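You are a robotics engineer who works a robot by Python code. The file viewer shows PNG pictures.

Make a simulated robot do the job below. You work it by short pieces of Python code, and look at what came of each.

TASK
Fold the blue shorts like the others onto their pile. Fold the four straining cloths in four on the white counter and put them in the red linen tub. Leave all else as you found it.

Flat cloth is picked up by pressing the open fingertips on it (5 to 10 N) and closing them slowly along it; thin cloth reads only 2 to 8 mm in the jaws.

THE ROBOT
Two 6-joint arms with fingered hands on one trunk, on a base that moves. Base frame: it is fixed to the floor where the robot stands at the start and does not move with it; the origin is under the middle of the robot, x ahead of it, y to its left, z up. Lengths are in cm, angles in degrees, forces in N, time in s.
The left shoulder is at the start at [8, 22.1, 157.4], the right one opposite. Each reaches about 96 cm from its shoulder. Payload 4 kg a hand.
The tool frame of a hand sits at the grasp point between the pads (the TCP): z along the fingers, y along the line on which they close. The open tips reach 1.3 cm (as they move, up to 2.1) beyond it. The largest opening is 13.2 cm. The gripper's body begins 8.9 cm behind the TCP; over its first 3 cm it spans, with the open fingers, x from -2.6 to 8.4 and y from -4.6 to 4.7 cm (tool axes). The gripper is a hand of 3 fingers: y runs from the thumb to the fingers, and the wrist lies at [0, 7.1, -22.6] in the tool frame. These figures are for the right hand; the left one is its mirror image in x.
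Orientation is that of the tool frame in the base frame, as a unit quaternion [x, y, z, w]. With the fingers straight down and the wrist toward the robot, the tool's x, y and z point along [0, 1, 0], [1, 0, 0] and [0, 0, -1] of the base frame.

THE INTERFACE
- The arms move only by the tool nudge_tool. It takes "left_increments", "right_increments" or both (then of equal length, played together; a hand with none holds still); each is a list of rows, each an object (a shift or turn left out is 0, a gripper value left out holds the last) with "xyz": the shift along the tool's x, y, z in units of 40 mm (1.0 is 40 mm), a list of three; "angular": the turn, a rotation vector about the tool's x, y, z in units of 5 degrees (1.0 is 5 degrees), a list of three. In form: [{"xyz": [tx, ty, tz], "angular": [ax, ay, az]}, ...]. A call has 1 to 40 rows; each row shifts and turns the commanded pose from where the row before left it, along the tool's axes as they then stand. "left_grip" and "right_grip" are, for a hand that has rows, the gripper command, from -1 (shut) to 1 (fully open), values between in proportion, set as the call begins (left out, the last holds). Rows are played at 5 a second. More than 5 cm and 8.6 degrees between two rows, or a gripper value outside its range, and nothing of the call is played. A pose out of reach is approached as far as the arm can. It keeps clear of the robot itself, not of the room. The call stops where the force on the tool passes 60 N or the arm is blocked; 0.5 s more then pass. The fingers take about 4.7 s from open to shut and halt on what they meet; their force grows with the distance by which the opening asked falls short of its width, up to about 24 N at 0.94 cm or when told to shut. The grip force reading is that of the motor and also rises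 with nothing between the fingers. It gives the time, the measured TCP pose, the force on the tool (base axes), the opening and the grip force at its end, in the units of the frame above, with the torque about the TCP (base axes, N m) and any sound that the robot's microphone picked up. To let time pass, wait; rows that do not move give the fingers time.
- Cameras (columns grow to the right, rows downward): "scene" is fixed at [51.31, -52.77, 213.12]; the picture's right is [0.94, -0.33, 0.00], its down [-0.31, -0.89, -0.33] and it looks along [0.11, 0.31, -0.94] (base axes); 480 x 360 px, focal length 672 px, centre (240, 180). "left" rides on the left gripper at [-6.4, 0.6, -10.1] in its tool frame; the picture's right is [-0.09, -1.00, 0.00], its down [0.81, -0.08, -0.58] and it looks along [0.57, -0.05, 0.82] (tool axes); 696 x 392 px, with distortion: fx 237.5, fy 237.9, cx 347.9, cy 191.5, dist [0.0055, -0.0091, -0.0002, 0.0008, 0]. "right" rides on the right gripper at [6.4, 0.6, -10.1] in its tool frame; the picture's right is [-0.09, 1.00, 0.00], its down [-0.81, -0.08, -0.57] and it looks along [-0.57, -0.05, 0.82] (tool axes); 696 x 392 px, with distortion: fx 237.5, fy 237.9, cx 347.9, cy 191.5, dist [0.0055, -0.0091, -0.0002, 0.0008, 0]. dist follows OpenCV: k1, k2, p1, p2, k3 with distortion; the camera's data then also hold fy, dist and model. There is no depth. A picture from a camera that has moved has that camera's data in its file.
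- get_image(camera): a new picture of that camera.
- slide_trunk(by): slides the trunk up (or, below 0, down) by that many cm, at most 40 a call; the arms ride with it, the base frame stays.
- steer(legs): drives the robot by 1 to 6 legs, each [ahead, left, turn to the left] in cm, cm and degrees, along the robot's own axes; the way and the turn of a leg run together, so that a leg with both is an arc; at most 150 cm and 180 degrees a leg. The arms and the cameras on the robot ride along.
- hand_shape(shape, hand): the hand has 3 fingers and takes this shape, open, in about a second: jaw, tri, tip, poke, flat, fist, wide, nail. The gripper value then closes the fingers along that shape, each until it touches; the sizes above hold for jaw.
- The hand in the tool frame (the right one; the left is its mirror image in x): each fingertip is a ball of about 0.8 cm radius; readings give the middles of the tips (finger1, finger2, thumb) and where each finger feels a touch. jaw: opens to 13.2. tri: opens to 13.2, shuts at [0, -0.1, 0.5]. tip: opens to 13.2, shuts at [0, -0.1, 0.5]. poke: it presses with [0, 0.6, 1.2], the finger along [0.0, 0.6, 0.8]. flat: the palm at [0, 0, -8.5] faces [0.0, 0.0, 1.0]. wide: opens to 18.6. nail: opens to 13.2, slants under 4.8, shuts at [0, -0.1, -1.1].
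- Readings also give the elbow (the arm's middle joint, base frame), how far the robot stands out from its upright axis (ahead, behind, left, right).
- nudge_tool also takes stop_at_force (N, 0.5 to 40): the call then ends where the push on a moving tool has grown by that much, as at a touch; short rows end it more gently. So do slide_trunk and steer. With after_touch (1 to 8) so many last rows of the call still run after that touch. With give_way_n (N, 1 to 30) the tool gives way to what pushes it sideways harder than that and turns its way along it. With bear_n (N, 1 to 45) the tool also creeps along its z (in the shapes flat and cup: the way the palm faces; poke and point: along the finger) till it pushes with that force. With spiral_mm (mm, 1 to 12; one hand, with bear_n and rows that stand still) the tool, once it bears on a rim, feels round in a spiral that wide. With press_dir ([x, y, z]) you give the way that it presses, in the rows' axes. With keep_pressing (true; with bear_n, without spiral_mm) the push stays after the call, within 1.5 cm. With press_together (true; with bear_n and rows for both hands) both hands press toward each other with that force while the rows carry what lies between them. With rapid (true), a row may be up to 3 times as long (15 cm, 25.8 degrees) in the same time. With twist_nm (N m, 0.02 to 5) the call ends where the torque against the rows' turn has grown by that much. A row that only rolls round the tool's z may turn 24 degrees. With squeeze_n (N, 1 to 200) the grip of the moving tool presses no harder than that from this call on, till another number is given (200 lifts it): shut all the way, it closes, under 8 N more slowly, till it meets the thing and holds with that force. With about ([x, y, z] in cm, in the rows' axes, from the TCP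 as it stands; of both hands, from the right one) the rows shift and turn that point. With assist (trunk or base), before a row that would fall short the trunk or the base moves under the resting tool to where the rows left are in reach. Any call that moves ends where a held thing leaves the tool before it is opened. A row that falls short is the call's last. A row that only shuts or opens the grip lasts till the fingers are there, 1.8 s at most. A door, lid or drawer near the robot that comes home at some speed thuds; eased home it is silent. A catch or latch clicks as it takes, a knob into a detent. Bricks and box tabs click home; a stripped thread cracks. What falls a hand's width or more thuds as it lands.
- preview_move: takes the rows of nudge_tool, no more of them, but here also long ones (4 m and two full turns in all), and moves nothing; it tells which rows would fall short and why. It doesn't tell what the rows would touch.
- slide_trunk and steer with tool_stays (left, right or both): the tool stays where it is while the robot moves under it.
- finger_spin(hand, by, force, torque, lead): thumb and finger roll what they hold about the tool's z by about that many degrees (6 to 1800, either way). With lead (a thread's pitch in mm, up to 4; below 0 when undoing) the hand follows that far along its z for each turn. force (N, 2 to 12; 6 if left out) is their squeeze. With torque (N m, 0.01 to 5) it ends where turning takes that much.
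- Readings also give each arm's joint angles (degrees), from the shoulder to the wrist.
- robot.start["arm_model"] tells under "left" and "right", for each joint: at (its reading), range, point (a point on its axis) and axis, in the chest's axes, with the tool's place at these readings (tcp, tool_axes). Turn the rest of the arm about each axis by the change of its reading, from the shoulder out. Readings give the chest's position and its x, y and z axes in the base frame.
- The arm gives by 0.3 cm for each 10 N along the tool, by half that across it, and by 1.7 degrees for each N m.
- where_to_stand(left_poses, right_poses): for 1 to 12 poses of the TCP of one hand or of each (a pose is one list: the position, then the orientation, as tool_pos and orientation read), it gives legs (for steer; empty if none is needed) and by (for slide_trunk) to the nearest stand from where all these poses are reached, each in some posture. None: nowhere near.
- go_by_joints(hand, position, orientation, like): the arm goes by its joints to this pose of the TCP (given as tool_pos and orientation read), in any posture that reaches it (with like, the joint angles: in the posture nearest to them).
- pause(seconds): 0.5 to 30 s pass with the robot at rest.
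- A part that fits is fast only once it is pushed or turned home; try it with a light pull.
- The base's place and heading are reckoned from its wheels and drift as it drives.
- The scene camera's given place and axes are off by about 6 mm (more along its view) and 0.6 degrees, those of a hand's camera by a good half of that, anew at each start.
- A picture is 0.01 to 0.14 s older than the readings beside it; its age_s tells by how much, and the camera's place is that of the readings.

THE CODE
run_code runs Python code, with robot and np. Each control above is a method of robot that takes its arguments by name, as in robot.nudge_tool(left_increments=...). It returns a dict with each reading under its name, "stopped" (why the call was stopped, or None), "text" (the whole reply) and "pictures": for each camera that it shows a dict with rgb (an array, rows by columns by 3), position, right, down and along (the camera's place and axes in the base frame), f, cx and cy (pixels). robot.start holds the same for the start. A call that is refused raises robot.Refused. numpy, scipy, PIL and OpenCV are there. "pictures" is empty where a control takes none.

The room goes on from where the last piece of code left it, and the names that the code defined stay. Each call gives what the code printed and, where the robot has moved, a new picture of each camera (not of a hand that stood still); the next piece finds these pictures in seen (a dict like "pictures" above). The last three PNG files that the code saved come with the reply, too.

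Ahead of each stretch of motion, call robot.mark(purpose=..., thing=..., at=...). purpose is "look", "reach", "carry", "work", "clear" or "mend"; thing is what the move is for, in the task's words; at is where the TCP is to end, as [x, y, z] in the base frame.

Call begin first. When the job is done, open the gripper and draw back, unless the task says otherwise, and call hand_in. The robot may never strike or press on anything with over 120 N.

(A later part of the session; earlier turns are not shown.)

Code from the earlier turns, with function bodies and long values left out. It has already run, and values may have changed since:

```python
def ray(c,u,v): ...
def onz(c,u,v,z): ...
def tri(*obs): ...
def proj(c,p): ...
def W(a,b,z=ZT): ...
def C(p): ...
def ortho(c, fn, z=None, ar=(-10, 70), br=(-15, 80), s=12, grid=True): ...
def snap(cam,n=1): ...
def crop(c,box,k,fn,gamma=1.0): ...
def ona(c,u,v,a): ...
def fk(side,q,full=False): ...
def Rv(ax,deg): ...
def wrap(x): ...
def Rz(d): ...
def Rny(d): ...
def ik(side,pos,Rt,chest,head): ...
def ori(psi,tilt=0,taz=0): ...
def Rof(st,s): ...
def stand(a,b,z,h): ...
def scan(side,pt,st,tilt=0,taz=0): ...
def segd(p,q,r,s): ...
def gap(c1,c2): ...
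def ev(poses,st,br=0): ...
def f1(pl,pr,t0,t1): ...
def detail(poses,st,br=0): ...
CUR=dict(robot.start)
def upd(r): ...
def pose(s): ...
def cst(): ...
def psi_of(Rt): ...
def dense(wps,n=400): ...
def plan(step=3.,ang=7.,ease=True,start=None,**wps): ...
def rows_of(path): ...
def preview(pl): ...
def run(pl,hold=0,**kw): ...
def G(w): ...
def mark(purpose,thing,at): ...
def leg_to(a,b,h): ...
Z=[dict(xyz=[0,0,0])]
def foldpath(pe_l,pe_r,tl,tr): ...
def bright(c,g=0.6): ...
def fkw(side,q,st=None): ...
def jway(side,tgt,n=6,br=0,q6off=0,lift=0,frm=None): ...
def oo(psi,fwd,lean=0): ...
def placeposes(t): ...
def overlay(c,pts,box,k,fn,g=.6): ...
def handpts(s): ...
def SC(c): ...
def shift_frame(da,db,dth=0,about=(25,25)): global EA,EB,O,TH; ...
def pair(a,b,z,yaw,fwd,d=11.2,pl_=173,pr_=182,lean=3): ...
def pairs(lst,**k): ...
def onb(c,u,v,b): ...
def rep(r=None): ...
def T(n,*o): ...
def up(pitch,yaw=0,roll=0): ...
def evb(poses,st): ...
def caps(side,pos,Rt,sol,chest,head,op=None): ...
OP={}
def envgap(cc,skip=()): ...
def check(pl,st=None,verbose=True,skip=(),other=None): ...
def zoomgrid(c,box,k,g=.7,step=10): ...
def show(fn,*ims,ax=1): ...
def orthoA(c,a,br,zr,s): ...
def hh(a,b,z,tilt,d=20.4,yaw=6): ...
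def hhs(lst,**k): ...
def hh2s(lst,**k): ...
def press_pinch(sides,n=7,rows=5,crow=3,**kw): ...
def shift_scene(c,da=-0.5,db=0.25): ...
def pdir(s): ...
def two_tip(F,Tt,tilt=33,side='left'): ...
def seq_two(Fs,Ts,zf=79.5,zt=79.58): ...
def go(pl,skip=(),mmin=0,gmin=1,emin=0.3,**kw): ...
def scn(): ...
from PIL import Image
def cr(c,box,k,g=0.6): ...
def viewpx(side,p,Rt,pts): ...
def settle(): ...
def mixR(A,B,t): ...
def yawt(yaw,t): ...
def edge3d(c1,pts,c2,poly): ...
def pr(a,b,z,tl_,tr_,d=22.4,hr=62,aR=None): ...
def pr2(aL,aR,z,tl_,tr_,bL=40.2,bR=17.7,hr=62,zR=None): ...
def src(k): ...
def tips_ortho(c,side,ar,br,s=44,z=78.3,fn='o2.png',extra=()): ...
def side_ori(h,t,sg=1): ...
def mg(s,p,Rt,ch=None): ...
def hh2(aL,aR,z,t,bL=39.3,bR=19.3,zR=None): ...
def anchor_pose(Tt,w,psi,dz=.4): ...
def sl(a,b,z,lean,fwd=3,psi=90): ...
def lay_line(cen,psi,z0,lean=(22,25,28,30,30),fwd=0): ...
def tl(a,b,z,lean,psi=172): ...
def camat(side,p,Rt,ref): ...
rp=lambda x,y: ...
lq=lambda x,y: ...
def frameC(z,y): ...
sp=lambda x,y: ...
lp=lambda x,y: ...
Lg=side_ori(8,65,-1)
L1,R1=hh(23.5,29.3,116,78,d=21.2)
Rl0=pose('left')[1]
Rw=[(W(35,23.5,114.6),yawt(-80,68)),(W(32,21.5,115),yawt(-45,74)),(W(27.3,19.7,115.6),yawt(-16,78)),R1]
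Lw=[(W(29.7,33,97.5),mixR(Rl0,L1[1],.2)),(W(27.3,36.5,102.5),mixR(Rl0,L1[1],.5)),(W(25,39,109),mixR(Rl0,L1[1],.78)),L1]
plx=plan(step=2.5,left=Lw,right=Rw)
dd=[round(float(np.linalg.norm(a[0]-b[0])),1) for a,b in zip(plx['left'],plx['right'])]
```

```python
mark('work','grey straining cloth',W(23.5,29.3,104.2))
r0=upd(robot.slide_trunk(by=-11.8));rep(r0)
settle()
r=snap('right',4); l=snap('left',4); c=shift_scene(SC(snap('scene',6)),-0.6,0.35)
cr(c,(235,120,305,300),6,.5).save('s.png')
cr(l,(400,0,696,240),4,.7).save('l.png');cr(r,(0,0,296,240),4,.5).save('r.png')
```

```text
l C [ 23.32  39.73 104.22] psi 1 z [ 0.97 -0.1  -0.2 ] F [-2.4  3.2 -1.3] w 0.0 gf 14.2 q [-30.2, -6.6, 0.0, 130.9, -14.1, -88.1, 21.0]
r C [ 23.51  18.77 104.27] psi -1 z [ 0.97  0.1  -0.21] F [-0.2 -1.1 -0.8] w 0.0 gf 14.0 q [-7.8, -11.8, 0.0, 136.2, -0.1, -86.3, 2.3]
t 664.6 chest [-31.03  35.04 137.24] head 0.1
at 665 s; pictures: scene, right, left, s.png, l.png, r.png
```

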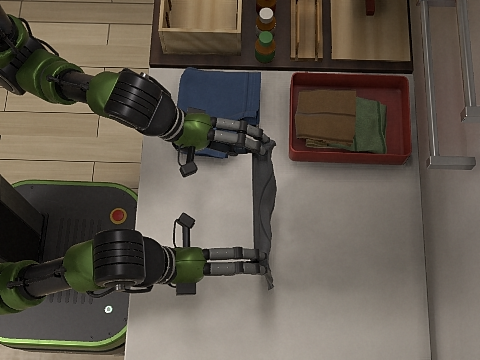

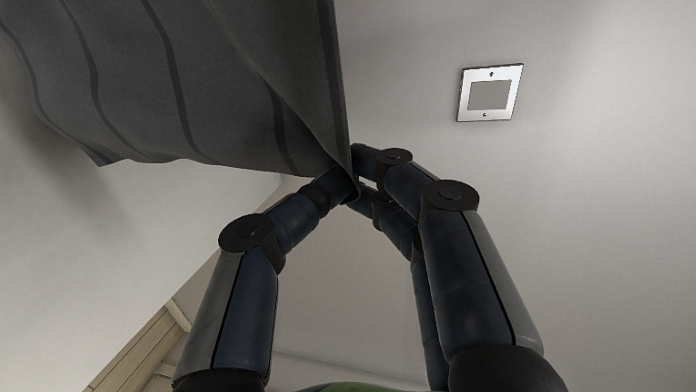

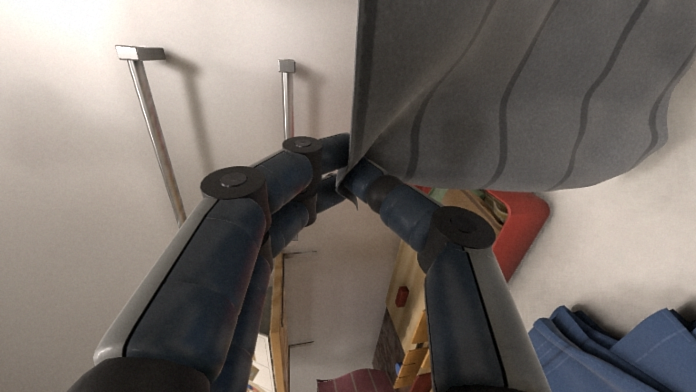

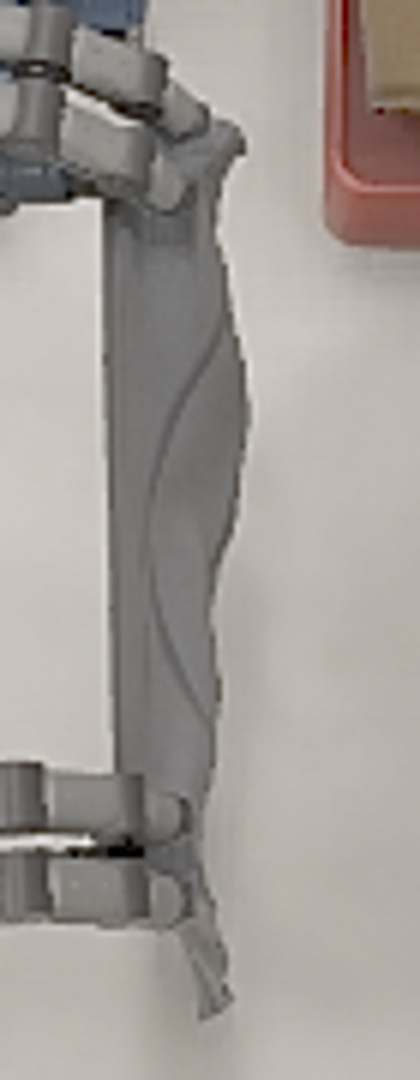

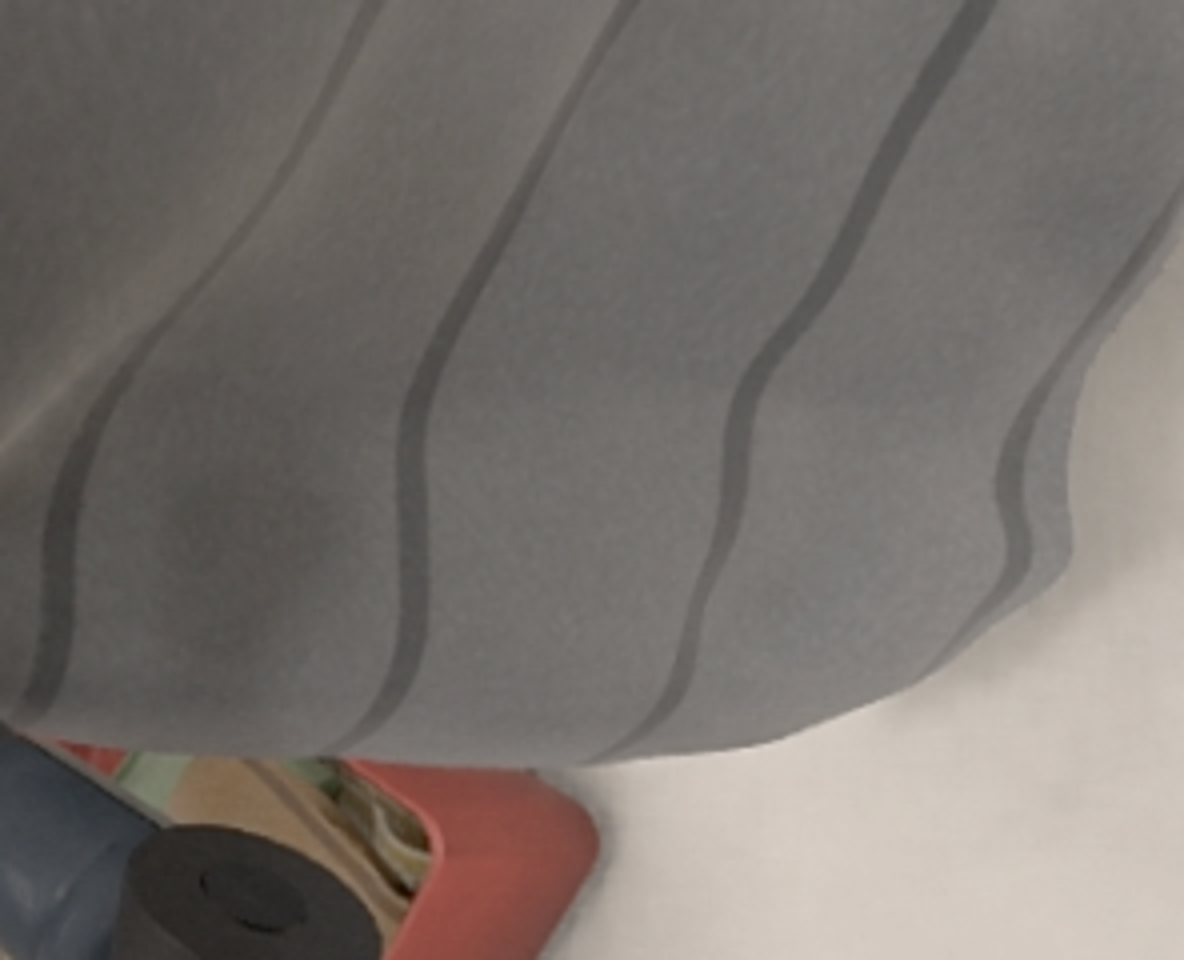

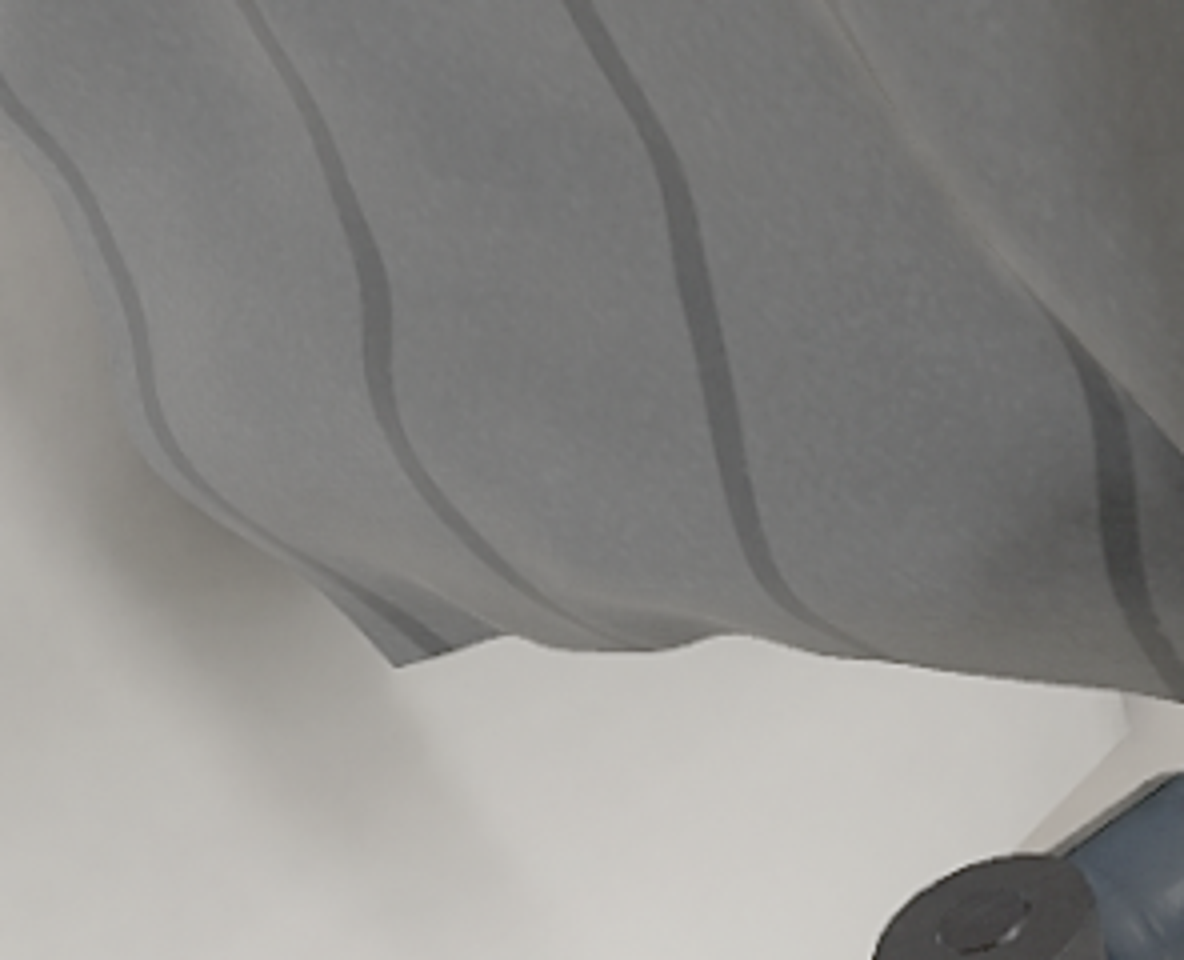

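```python
D=21.0
seq=[hh(23.8,29.25,102.3,78,d=D),hh(26.2,29.25,100.3,76,d=D),hh(29.7,29.25,97.3,73,d=D),hh(34.2,29.25,92.7,67,d=D),hh(38,29.25,88.7,62,d=D)]
ply=plan(step=2.0,left=[s[0] for s in seq],right=[s[1] for s in seq])
mark('work','grey straining cloth',W(38,29.25,88.7))
if go(ply,mmin=2):
    r=snap('right',2); l=snap('left',2); c=scn()
    ortho(c,'o.png',z=78.4,ar=(12,48),br=(8,52),s=22)
    Image.fromarray(np.vstack([np.array(cr(l,(0,0,696,392),2,.7)),np.array(cr(r,(0,0,696,392),2,.5))])).save('l.png')
```

```text
rows 13 margin {'left': (15.7, 1, 'j1'), 'right': (9.6, 2, 'j1')} jump {'left': 4, 'right': 4} gap (5.4, 0) unreach [] 
   env {'left': (6.3, 'tubR', 8, 13), 'right': (7.5, 'table', 8, 13)} qend {'left': [-19, 15, 0, 87, -3, -80, 14], 'right': [-4, 11, 0, 92, 3, -81, -1]}
l C [37.99 39.87 88.65] psi 0 z [ 0.88 -0.1  -0.47] F [-1.9  2.4 -1.2] w 0.0 gf 13.9 q [-18.5, 13.7, 0.0, 89.0, -2.7, -80.3, 14.0]
r C [38.01 18.73 88.64] psi 1 z [ 0.88  0.11 -0.46] F [-0.7 -0.1 -1.2] w 0.0 gf 14.1 q [-4.6, 10.4, 0.0, 93.4, 2.8, -81.4, -0.4]
t 668.9 chest [-30.85  35.03 137.24] head 0.1
at 669 s; pictures: scene, right, left, o.png, l.png
```

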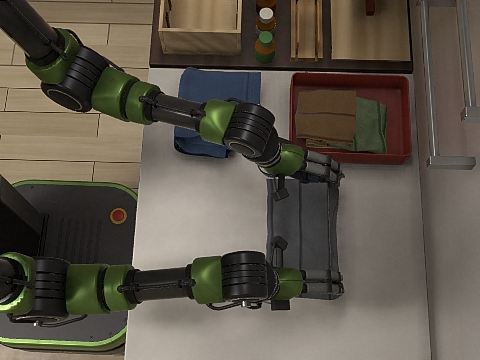

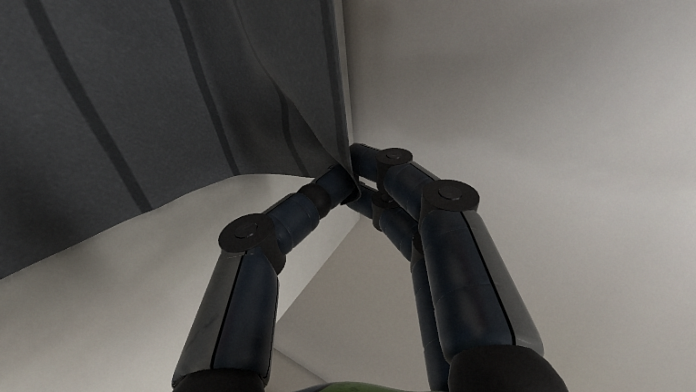

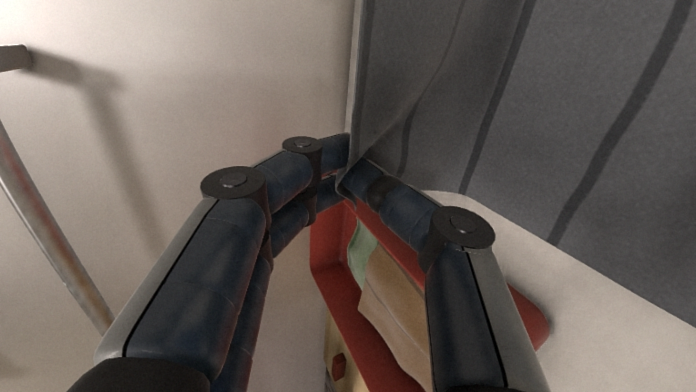

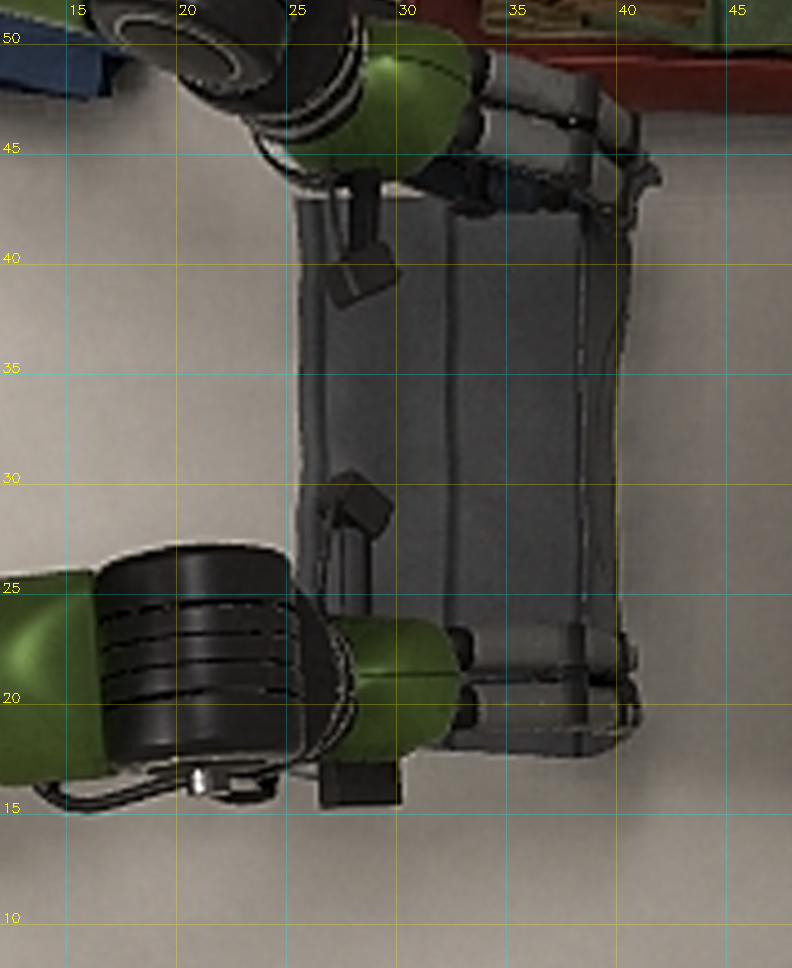

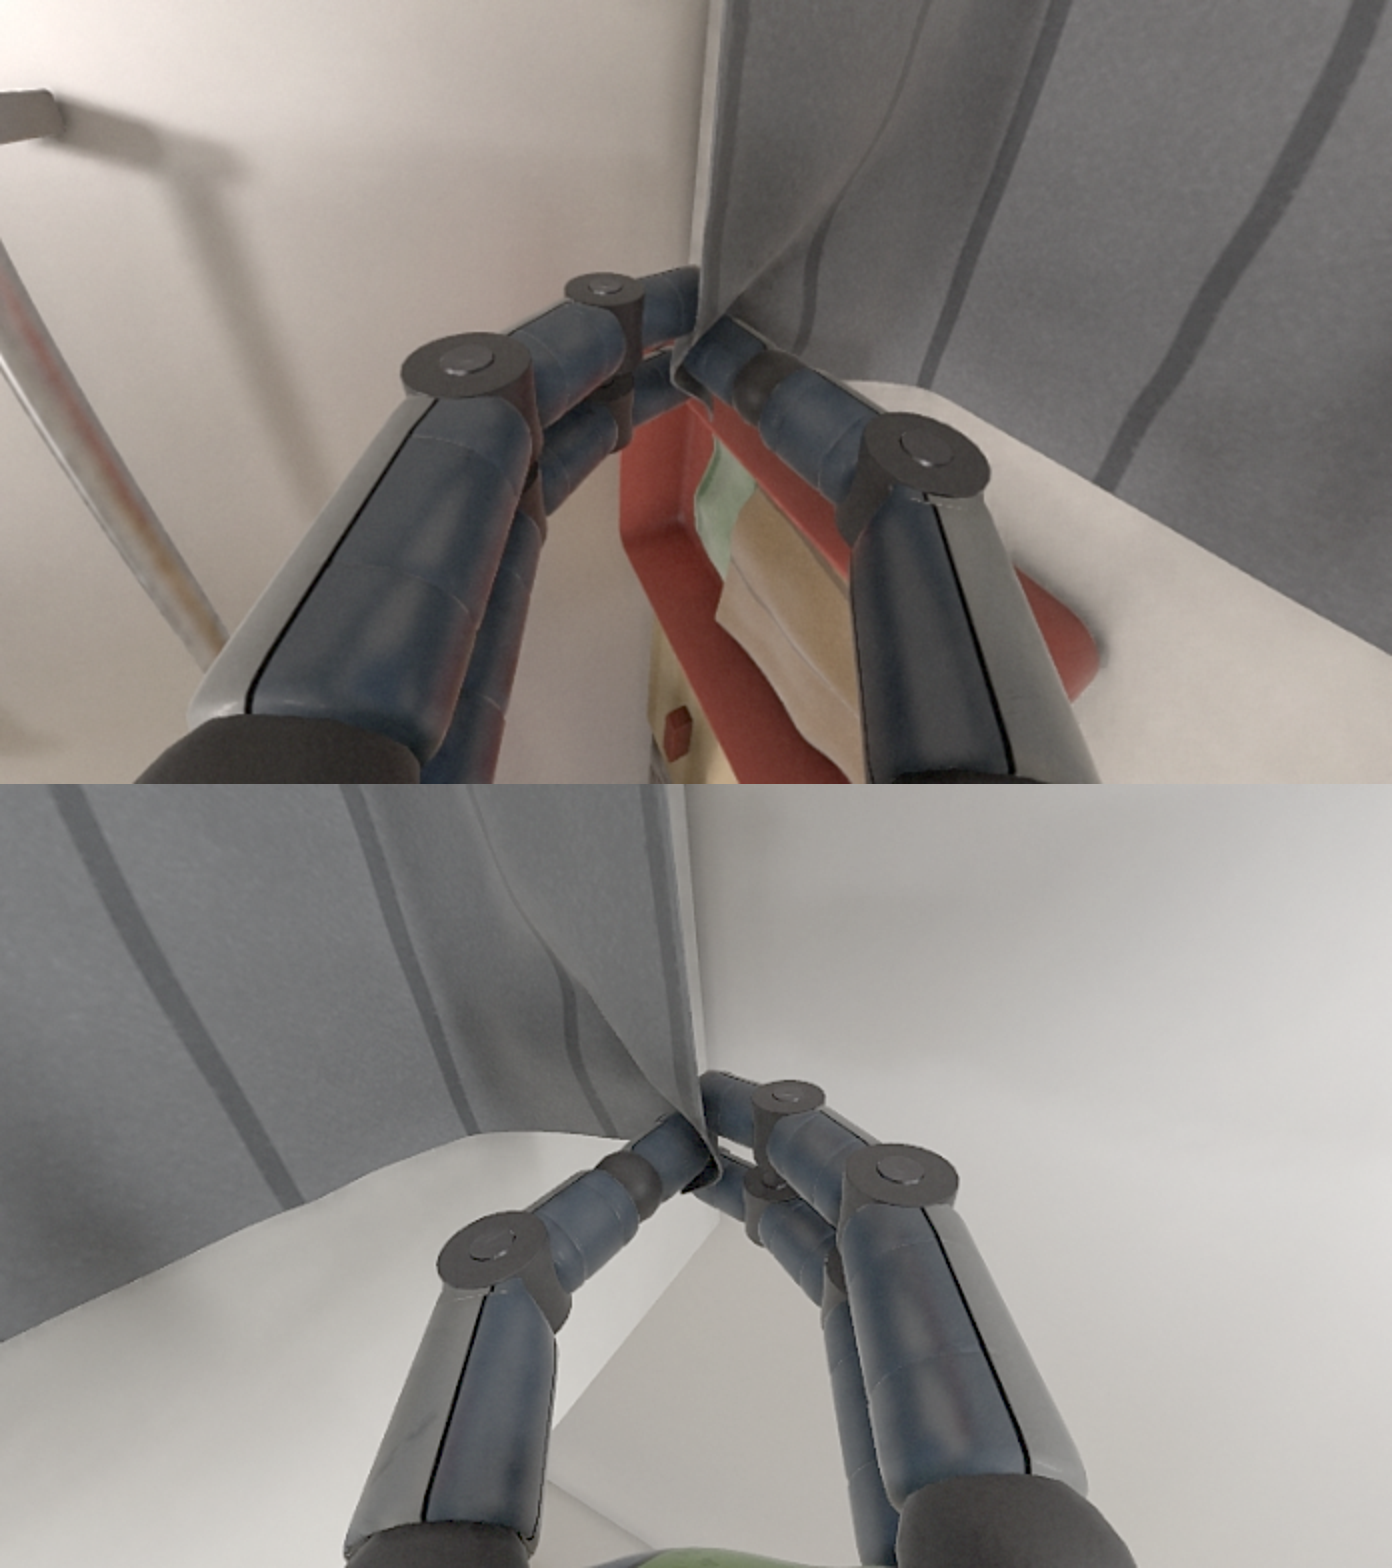

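```python
print(C(onz(l,553,244,78.4)),C(onz(r,145,212,78.4)),C(onz(l,463,194,78.5)),C(onz(r,237,175,78.5)))
seq=[hh2(35.3,35.3,88,59,bL=40.2,bR=19.1),hh2(31.5,31.5,85.3,54,bL=40.6,bR=19.5),hh2(28.8,28.8,82.9,50,bL=40.7,bR=19.6),hh2(27.3,27.3,81.1,47,bL=40.7,bR=19.6)]
ply=plan(step=1.7,left=[s[0] for s in seq],right=[s[1] for s in seq])
mark('work','grey straining cloth',W(27.3,30.1,81.1))
if go(ply,mmin=2):
    r=snap('right',3); l=snap('left',3);c=scn()
    ortho(c,'o.png',z=78.8,ar=(14,44),br=(12,48),s=28)
    Image.fromarray(np.vstack([np.array(cr(l,(200,0,600,300),3,.7)),np.array(cr(r,(100,0,500,300),3,.5))])).save('l.png')
```

```text
[31.99 42.6  78.4 ] [32.88 17.74 78.4 ] [38.01 42.63 78.5 ] [38.89 17.3  78.5 ]
rows 10 margin {'left': (24.5, 10, 'j5'), 'right': (23.2, 10, 'j5')} jump {'left': 2, 'right': 2} gap (5.6, 0) unreach [] 
   env {'left': (1.0, 'table', 9, 10), 'right': (1.0, 'table', 9, 10)} qend {'left': [-20, 5, 0, 93, 2, -91, 16], 'right': [-6, 2, 0, 97, 4, -92, 2]}
l C [27.27 40.72 81.16] psi -0 z [ 0.73 -0.1  -0.68] F [-1.2  1.6 -0.4] w 0.0 gf 14.3 q [-19.9, 4.5, 0.0, 94.4, 1.8, -90.9, 15.9]
r C [27.26 19.64 81.16] psi -0 z [ 0.72  0.1  -0.68] F [ 0.3 -0.2 -0.1] w 0.0 gf 14.0 q [-6.6, 1.4, 0.0, 98.2, 3.8, -92.2, 2.7]
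t 671.5 chest [-30.94  35.04 137.24] head 0.1
at 672 s; pictures: scene, right, left, o.png, l.png
```

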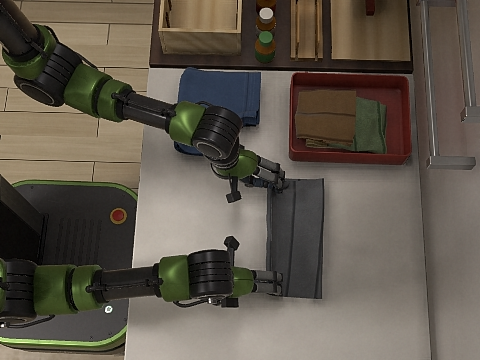

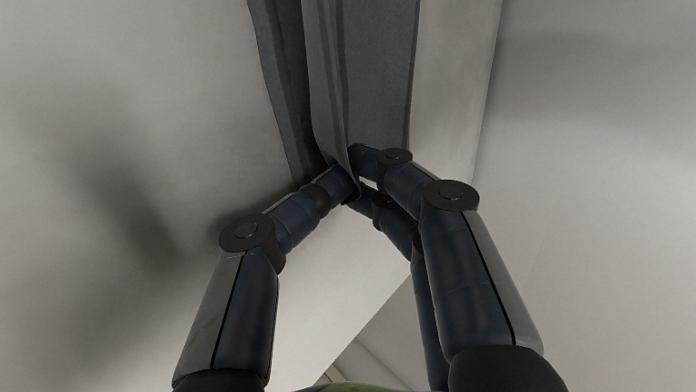

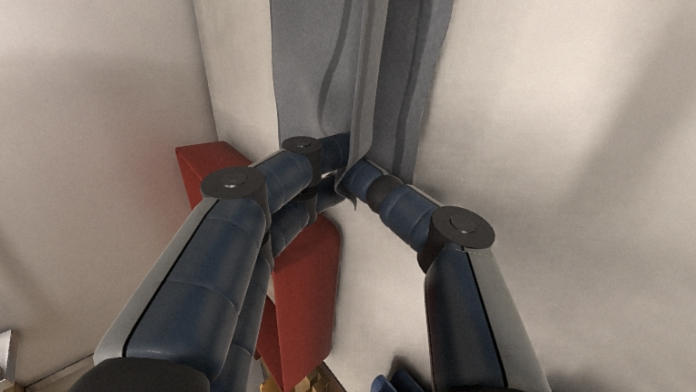

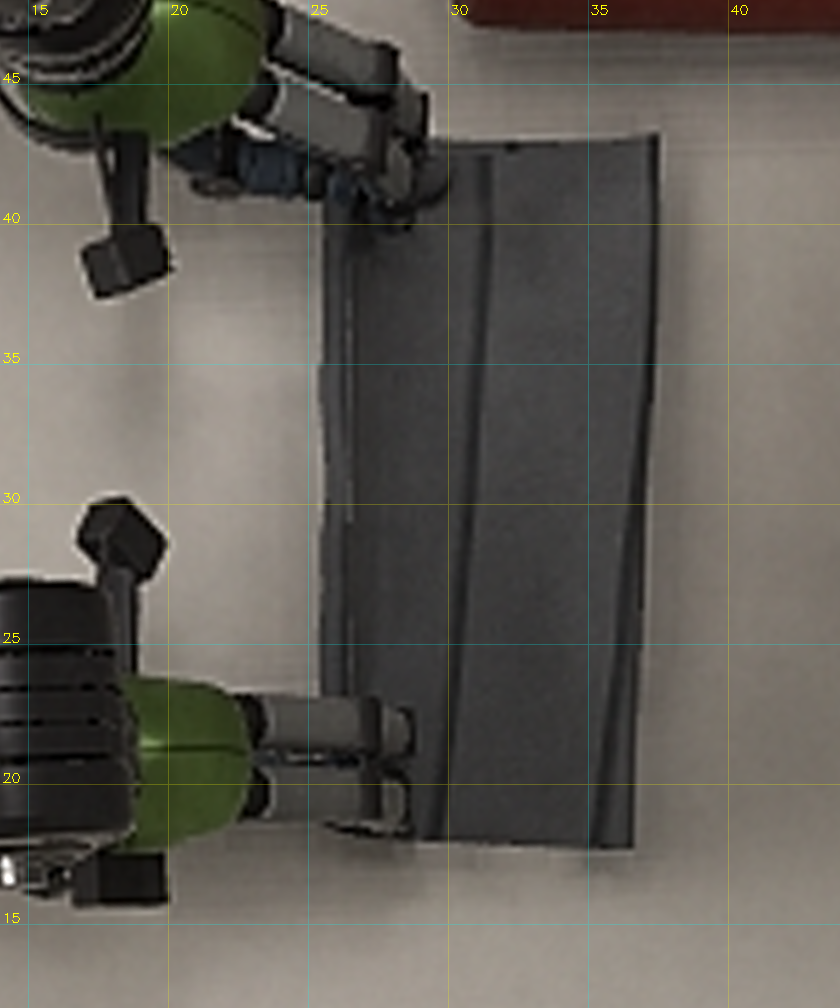

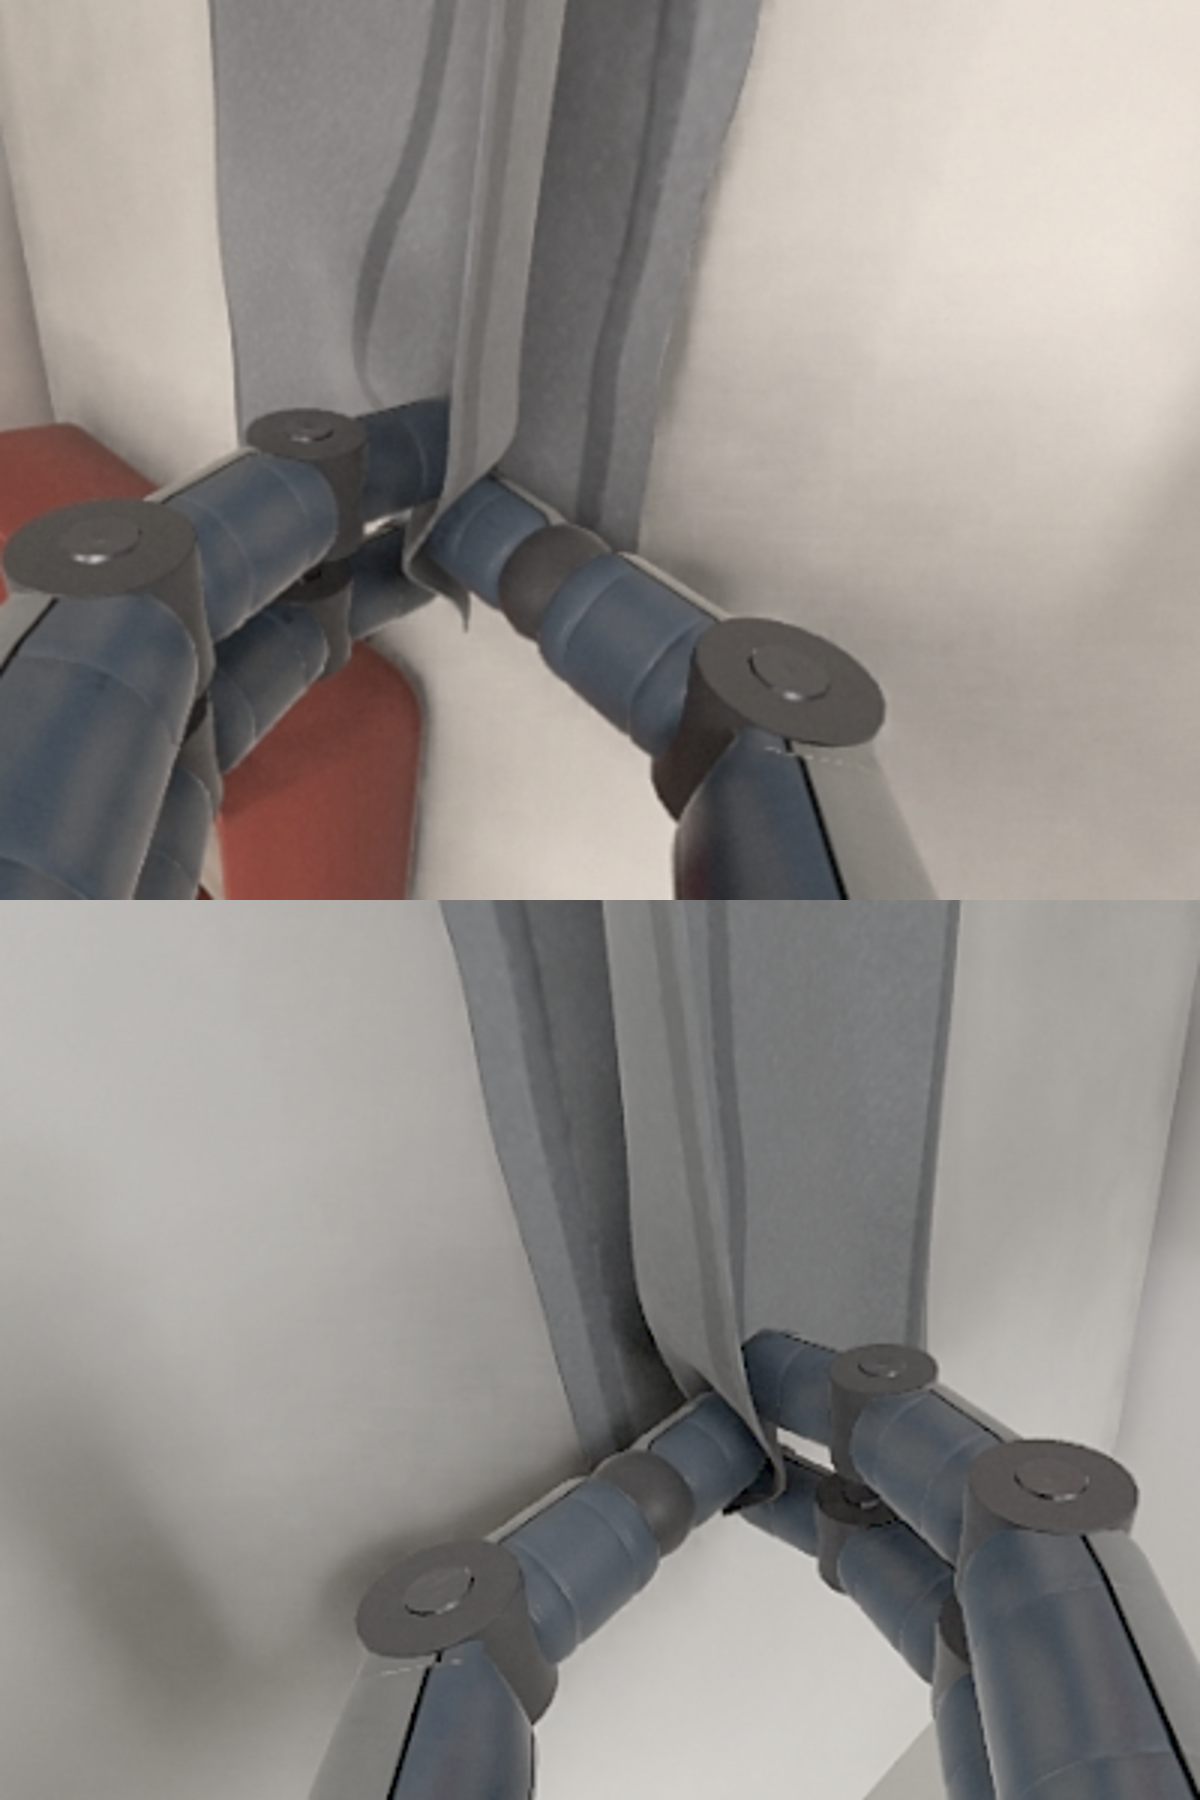

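```python
seq=[hh2(28.6,29,84,50,bL=40.7,bR=19.6),hh2(32,33.3,87,55,bL=40.7,bR=19.6),hh2(34,36,87.5,57,bL=40.7,bR=19.6)]
seq2=[hh2(32,34,85,53,bL=40.7,bR=19.6),hh2(29.7,31.6,82.8,50,bL=40.7,bR=19.6),hh2(28.3,30.1,81.15,47,bL=40.7,bR=19.6)]
mark('mend','grey straining cloth',W(29.2,30.1,81.1))
if go(plan(step=2,left=[s[0] for s in seq],right=[s[1] for s in seq]),mmin=2) and go(plan(step=1.6,left=[s[0] for s in seq2],right=[s[1] for s in seq2]),mmin=2):
    r=snap('right',3); l=snap('left',3);c=scn()
    ortho(c,'o.png',z=78.8,ar=(14,44),br=(12,48),s=28)
```

```text
rows 8 margin {'left': (23.7, 2, 'j5'), 'right': (22.5, 2, 'j5')} jump {'left': 1, 'right': 2} gap (5.6, 0) unreach [] 
   env {'left': (1.8, 'table', 9, 1), 'right': (1.8, 'table', 9, 1)} qend {'left': [-19, 11, 0, 93, -1, -86, 14], 'right': [-5, 10, 0, 93, 3, -87, 1]}
l C [34.04 40.7  87.49] psi -0 z [ 0.83 -0.11 -0.54] F [-2.2  1.6 -0.8] w 0.0 gf 14.1 q [-18.3, 10.0, 0.0, 94.5, -1.0, -87.0, 13.7]
r C [36.   19.63 87.44] psi -0 z [ 0.83  0.11 -0.54] F [-0.1 -0.1 -1.1] w 0.0 gf 14.3 q [-5.7, 9.8, 0.0, 94.4, 3.1, -86.9, 1.3]
t 673.9 chest [-30.86  35.04 137.24] head 0.1
rows 7 margin {'left': (24.7, 7, 'j5'), 'right': (23.9, 7, 'j5')} jump {'left': 1, 'right': 1} gap (5.8, 0) unreach [] 
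   env {'left': (1.0, 'table', 9, 7), 'right': (1.0, 'table', 9, 7)} qend {'left': [-20, 7, 0, 91, 2, -90, 16], 'right': [-5, 6, 0, 92, 4, -91, 2]}
l C [28.31 40.68 81.11] psi 0 z [ 0.73 -0.11 -0.68] F [-1.5  1.4 -0.7] w 0.0 gf 14.1 q [-19.3, 5.9, 0.0, 92.6, 2.2, -90.3, 15.6]
r C [30.07 19.6  81.18] psi 0 z [ 0.73  0.1  -0.68] F [-0.1  0.3 -0.9] w 0.0 gf 14.1 q [-6.1, 5.5, 0.0, 93.3, 3.7, -91.3, 2.3]
t 676.2 chest [-30.91  35.05 137.24] head 0.1
at 676 s; pictures: scene, right, left, o.png
```

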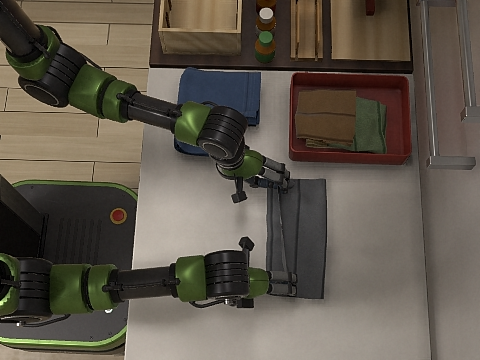

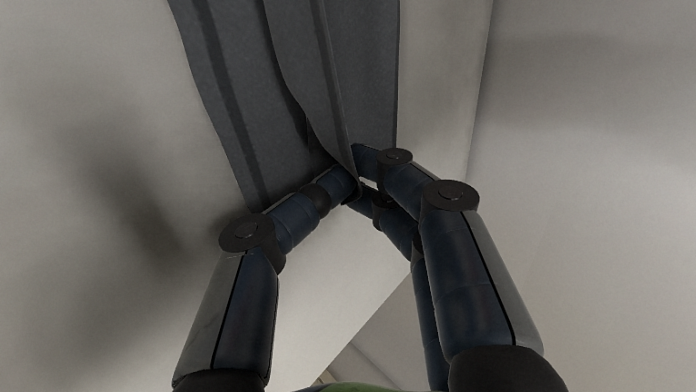

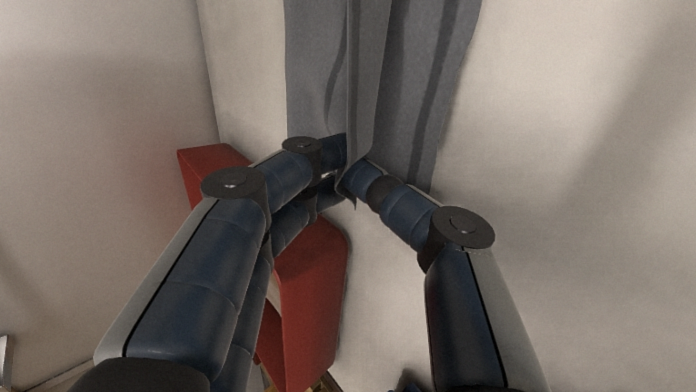

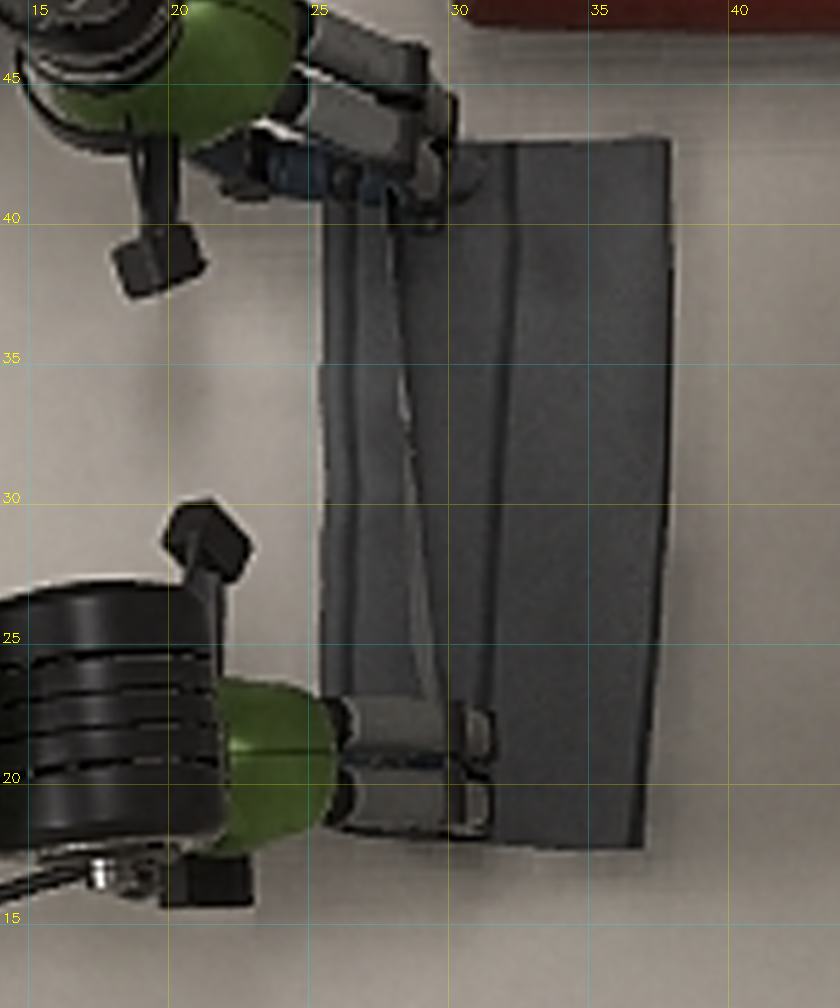

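```python
e=hh2(27.5,28.2,80.9,47,bL=40.7,bR=19.6)
go(plan(step=.9,left=[e[0]],right=[e[1]]),mmin=2)
mark('clear','grey straining cloth',W(21.5,40.7,84))
OP['left']=OP['right']=1.4
seq=[hh2(24.8,25,81.3,47,bL=40.7,bR=19.4),hh2(22.3,21.8,82.2,47,bL=40.5,bR=18.5),hh2(21.7,20.5,84.5,47,bL=39.8,bR=15.5)]
ply=plan(step=1.7,left=[s[0] for s in seq],right=[s[1] for s in seq])
r0=upd(robot.nudge_tool(left_increments=Z*2,right_increments=Z*2,left_grip=G(1.4),right_grip=G(1.4)));rep(r0)
if go(ply,mmin=2,emin=0):
    r=snap('right',3); l=snap('left',3);c=scn()
    ortho(c,'o.png',z=78.8,ar=(14,44),br=(12,48),s=28)
    cr(l,(200,0,600,300),3,.7).save('l.png')
```

```text
rows 4 margin {'left': (24.9, 1, 'j5'), 'right': (23.8, 4, 'j5')} jump {'left': 0, 'right': 1} gap (5.7, 4) unreach [] 
   env {'left': (0.8, 'table', 9, 3), 'right': (0.8, 'table', 9, 3)} qend {'left': [-20, 6, 0, 92, 2, -90, 16], 'right': [-6, 3, 0, 95, 4, -91, 2]}
l C [27.54 40.66 80.98] psi -0 z [ 0.73 -0.1  -0.68] F [-1.5  1.2 -0.2] w 0.0 gf 14.6 q [-19.9, 4.9, 0.0, 93.6, 1.7, -90.5, 16.1]
r C [28.24 19.55 80.87] psi 0 z [ 0.73  0.1  -0.68] F [-0.1  0.4 -0.4] w 0.0 gf 14.0 q [-6.4, 2.7, 0.0, 96.1, 3.7, -91.3, 2.5]
t 677.4 chest [-30.94  35.03 137.24] head 0.1
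l C [27.55 40.69 80.99] psi -0 z [ 0.73 -0.1  -0.68] F [-1.5  1.9  0. ] w 1.6 gf 0.1 q [-19.9, 4.9, 0.0, 93.6, 1.7, -90.6, 16.1]
r C [28.25 19.55 80.88] psi 0 z [ 0.73  0.1  -0.68] F [ 0.4 -0.1 -0.4] w 1.6 gf 0.0 q [-6.4, 2.7, 0.0, 96.1, 3.7, -91.3, 2.5]
t 678.8 chest [-30.93  35.04 137.24] head 0.1
rows 8 margin {'left': (17.9, 8, 'j5'), 'right': (13.5, 7, 'j1')} jump {'left': 3, 'right': 3} gap (5.6, 1) unreach [] 
   env {'left': (0.5, 'table', 9, 1), 'right': (0.4, 'table', 9, 1)} qend {'left': [-24, -2, 0, 107, 1, -97, 20], 'right': [0, -8, 0, 114, 5, -98, -3]}
l C [21.64 39.87 84.47] psi 0 z [ 0.73 -0.11 -0.68] F [-1.6  2.1 -0.7] w 1.6 gf 0.1 q [-24.0, -2.4, 0.0, 107.7, 1.6, -97.0, 20.4]
r C [20.45 15.48 84.53] psi -0 z [ 0.73  0.11 -0.68] F [ 0.   0.  -1.3] w 1.52 gf 0.1 q [-0.1, -8.7, 0.0, 114.2, 5.1, -98.7, -3.5]
t 681.1 chest [-31.    35.03 137.24] head 0.1
at 681 s; pictures: scene, right, left, o.png, l.png
```

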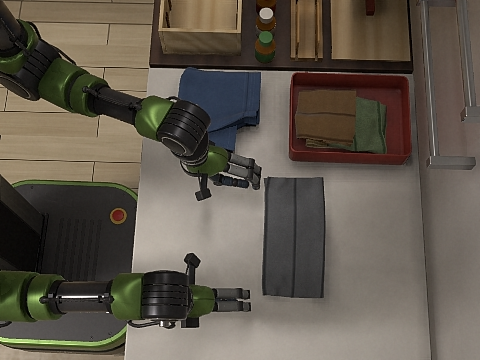

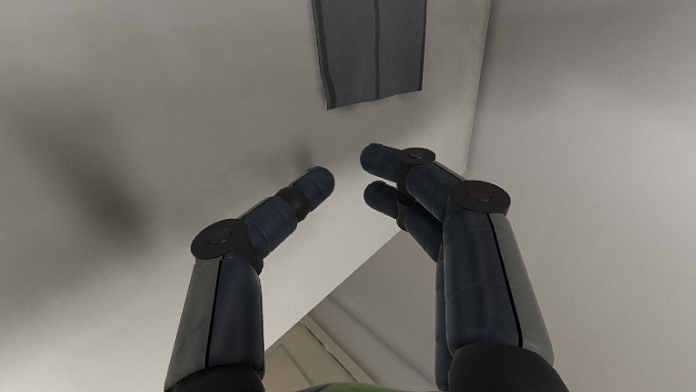

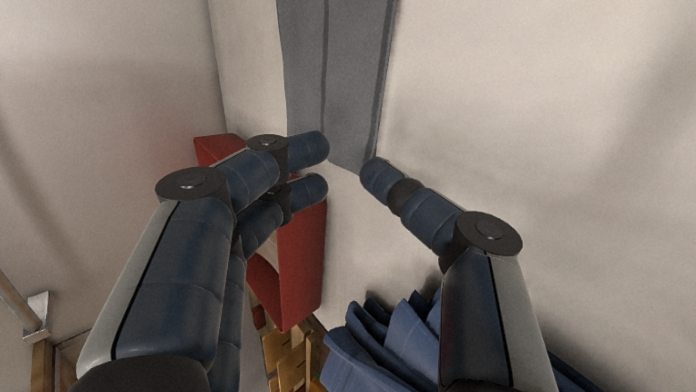

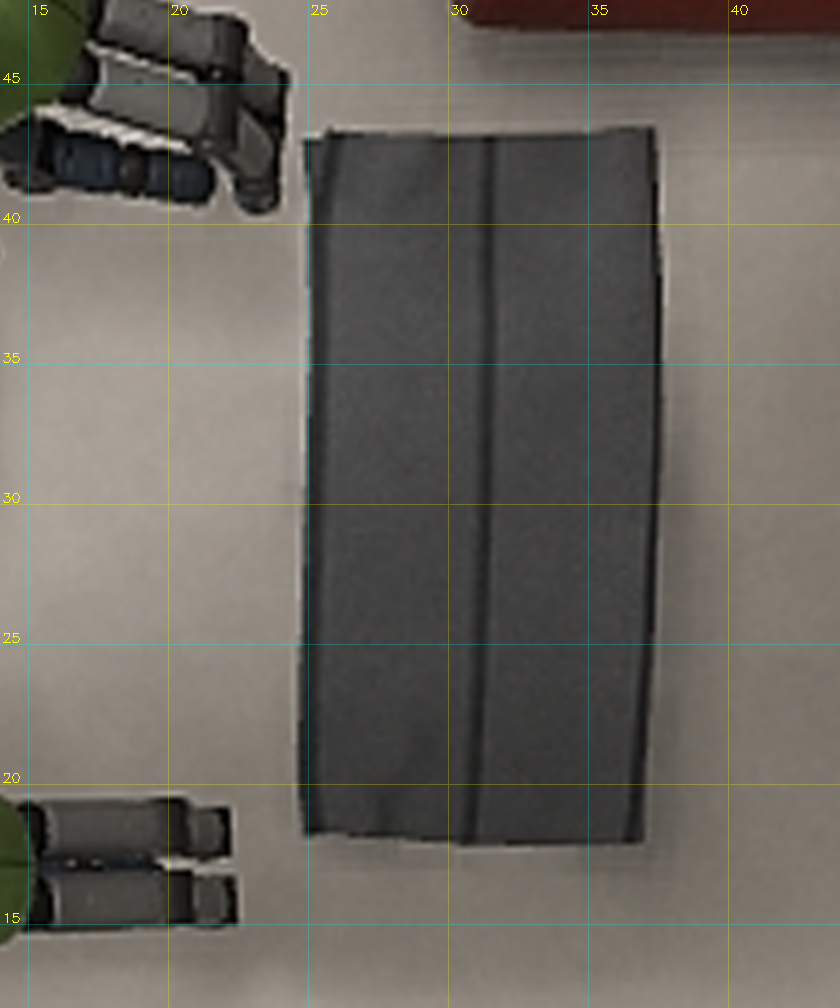

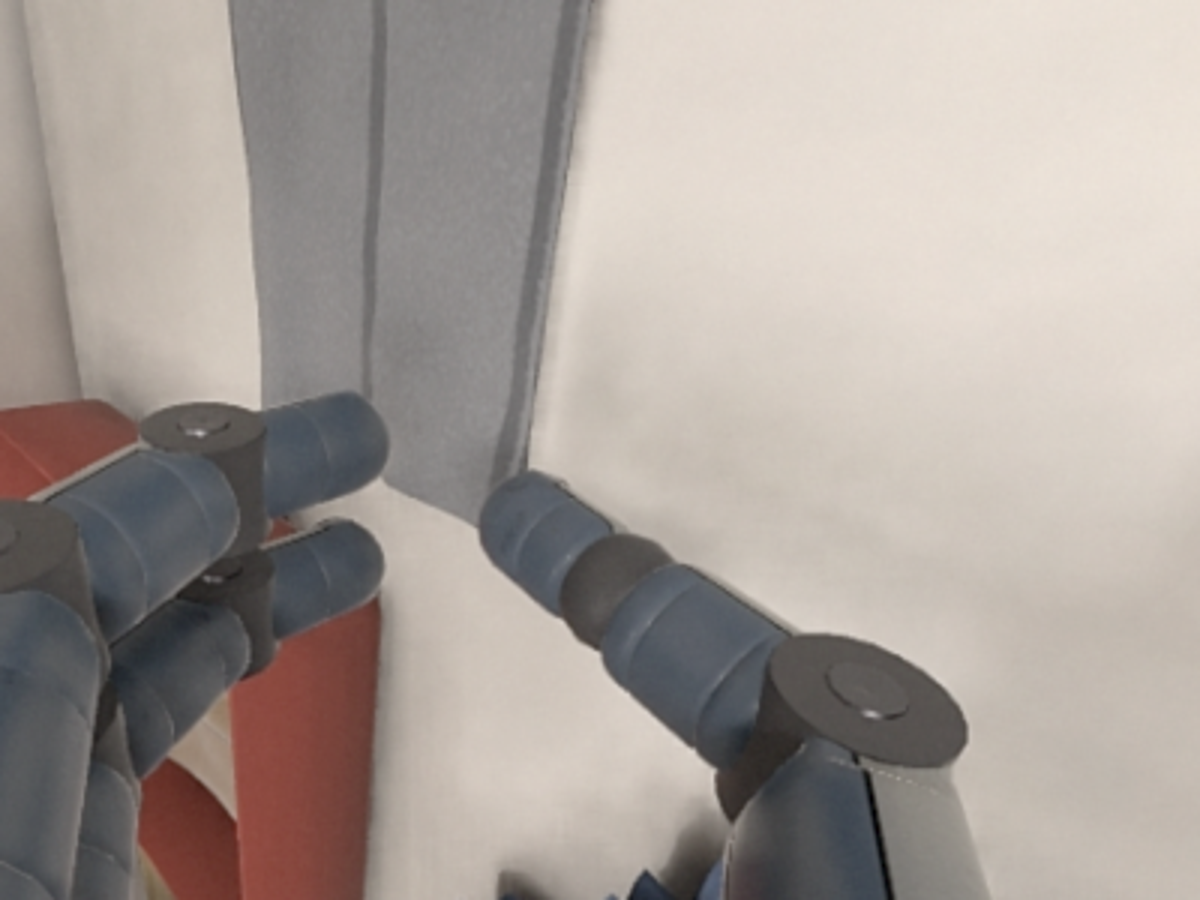

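```python
RLb=pose('left')[1];R89=ori(89);Rr=pose('right')[1];OP['left']=4.5;OP['right']=6
ply=plan(left=[(W(23.5,38.5,87.3),mixR(RLb,R89,.3)),(W(27.8,34,87.5),mixR(RLb,R89,.7)),(W(31.3,30.6,82.6),R89)],
         right=[(W(19,12,88),oo(0,52)),(W(17.5,8,92),oo(0,58)),(W(16,5,95),oo(0,64))])
mark('reach','grey straining cloth',W(31.3,30.6,79.6))
if go(ply,left_grip=G(4.5),right_grip=G(6),mmin=2):
    l=snap('left',3)
    tips_ortho(l,'left',(20,42),(14,47),z=78.7,s=30)
```

```text
rows 16 margin {'left': (8.4, 5, 'j5'), 'right': (2.2, 16, 'j1')} jump {'left': 7, 'right': 2} gap (9.1, 0) unreach [] 
   env {'left': (3.0, 'table', 5, 16), 'right': (2.7, 'table', 9, 1)} qend {'left': [-20, 34, 0, 57, 39, -79, 105], 'right': [20, -20, 0, 134, 8, -91, -18]}
l C [31.4  30.64 82.6 ] psi 89 z [-0.    0.01 -1.  ] F [-0.9  0.5  0.1] w 4.56 gf 0.1 q [-19.5, 32.9, 0.0, 59.4, 37.9, -79.9, 106.0]
r C [16.01  5.01 94.98] psi -0 z [ 0.9   0.   -0.44] F [-0.2 -0.6 -1.2] w 5.97 gf 0.2 q [19.8, -20.1, 0.0, 134.6, 8.1, -92.0, -18.1]
t 684.8 chest [-30.92  34.98 137.24] head 0.1
[32.6  33.57 82.09]
[30.25 33.64 82.18]
[31.32 27.42 82.16]
at 685 s; pictures: scene, right, left, o2.png
```

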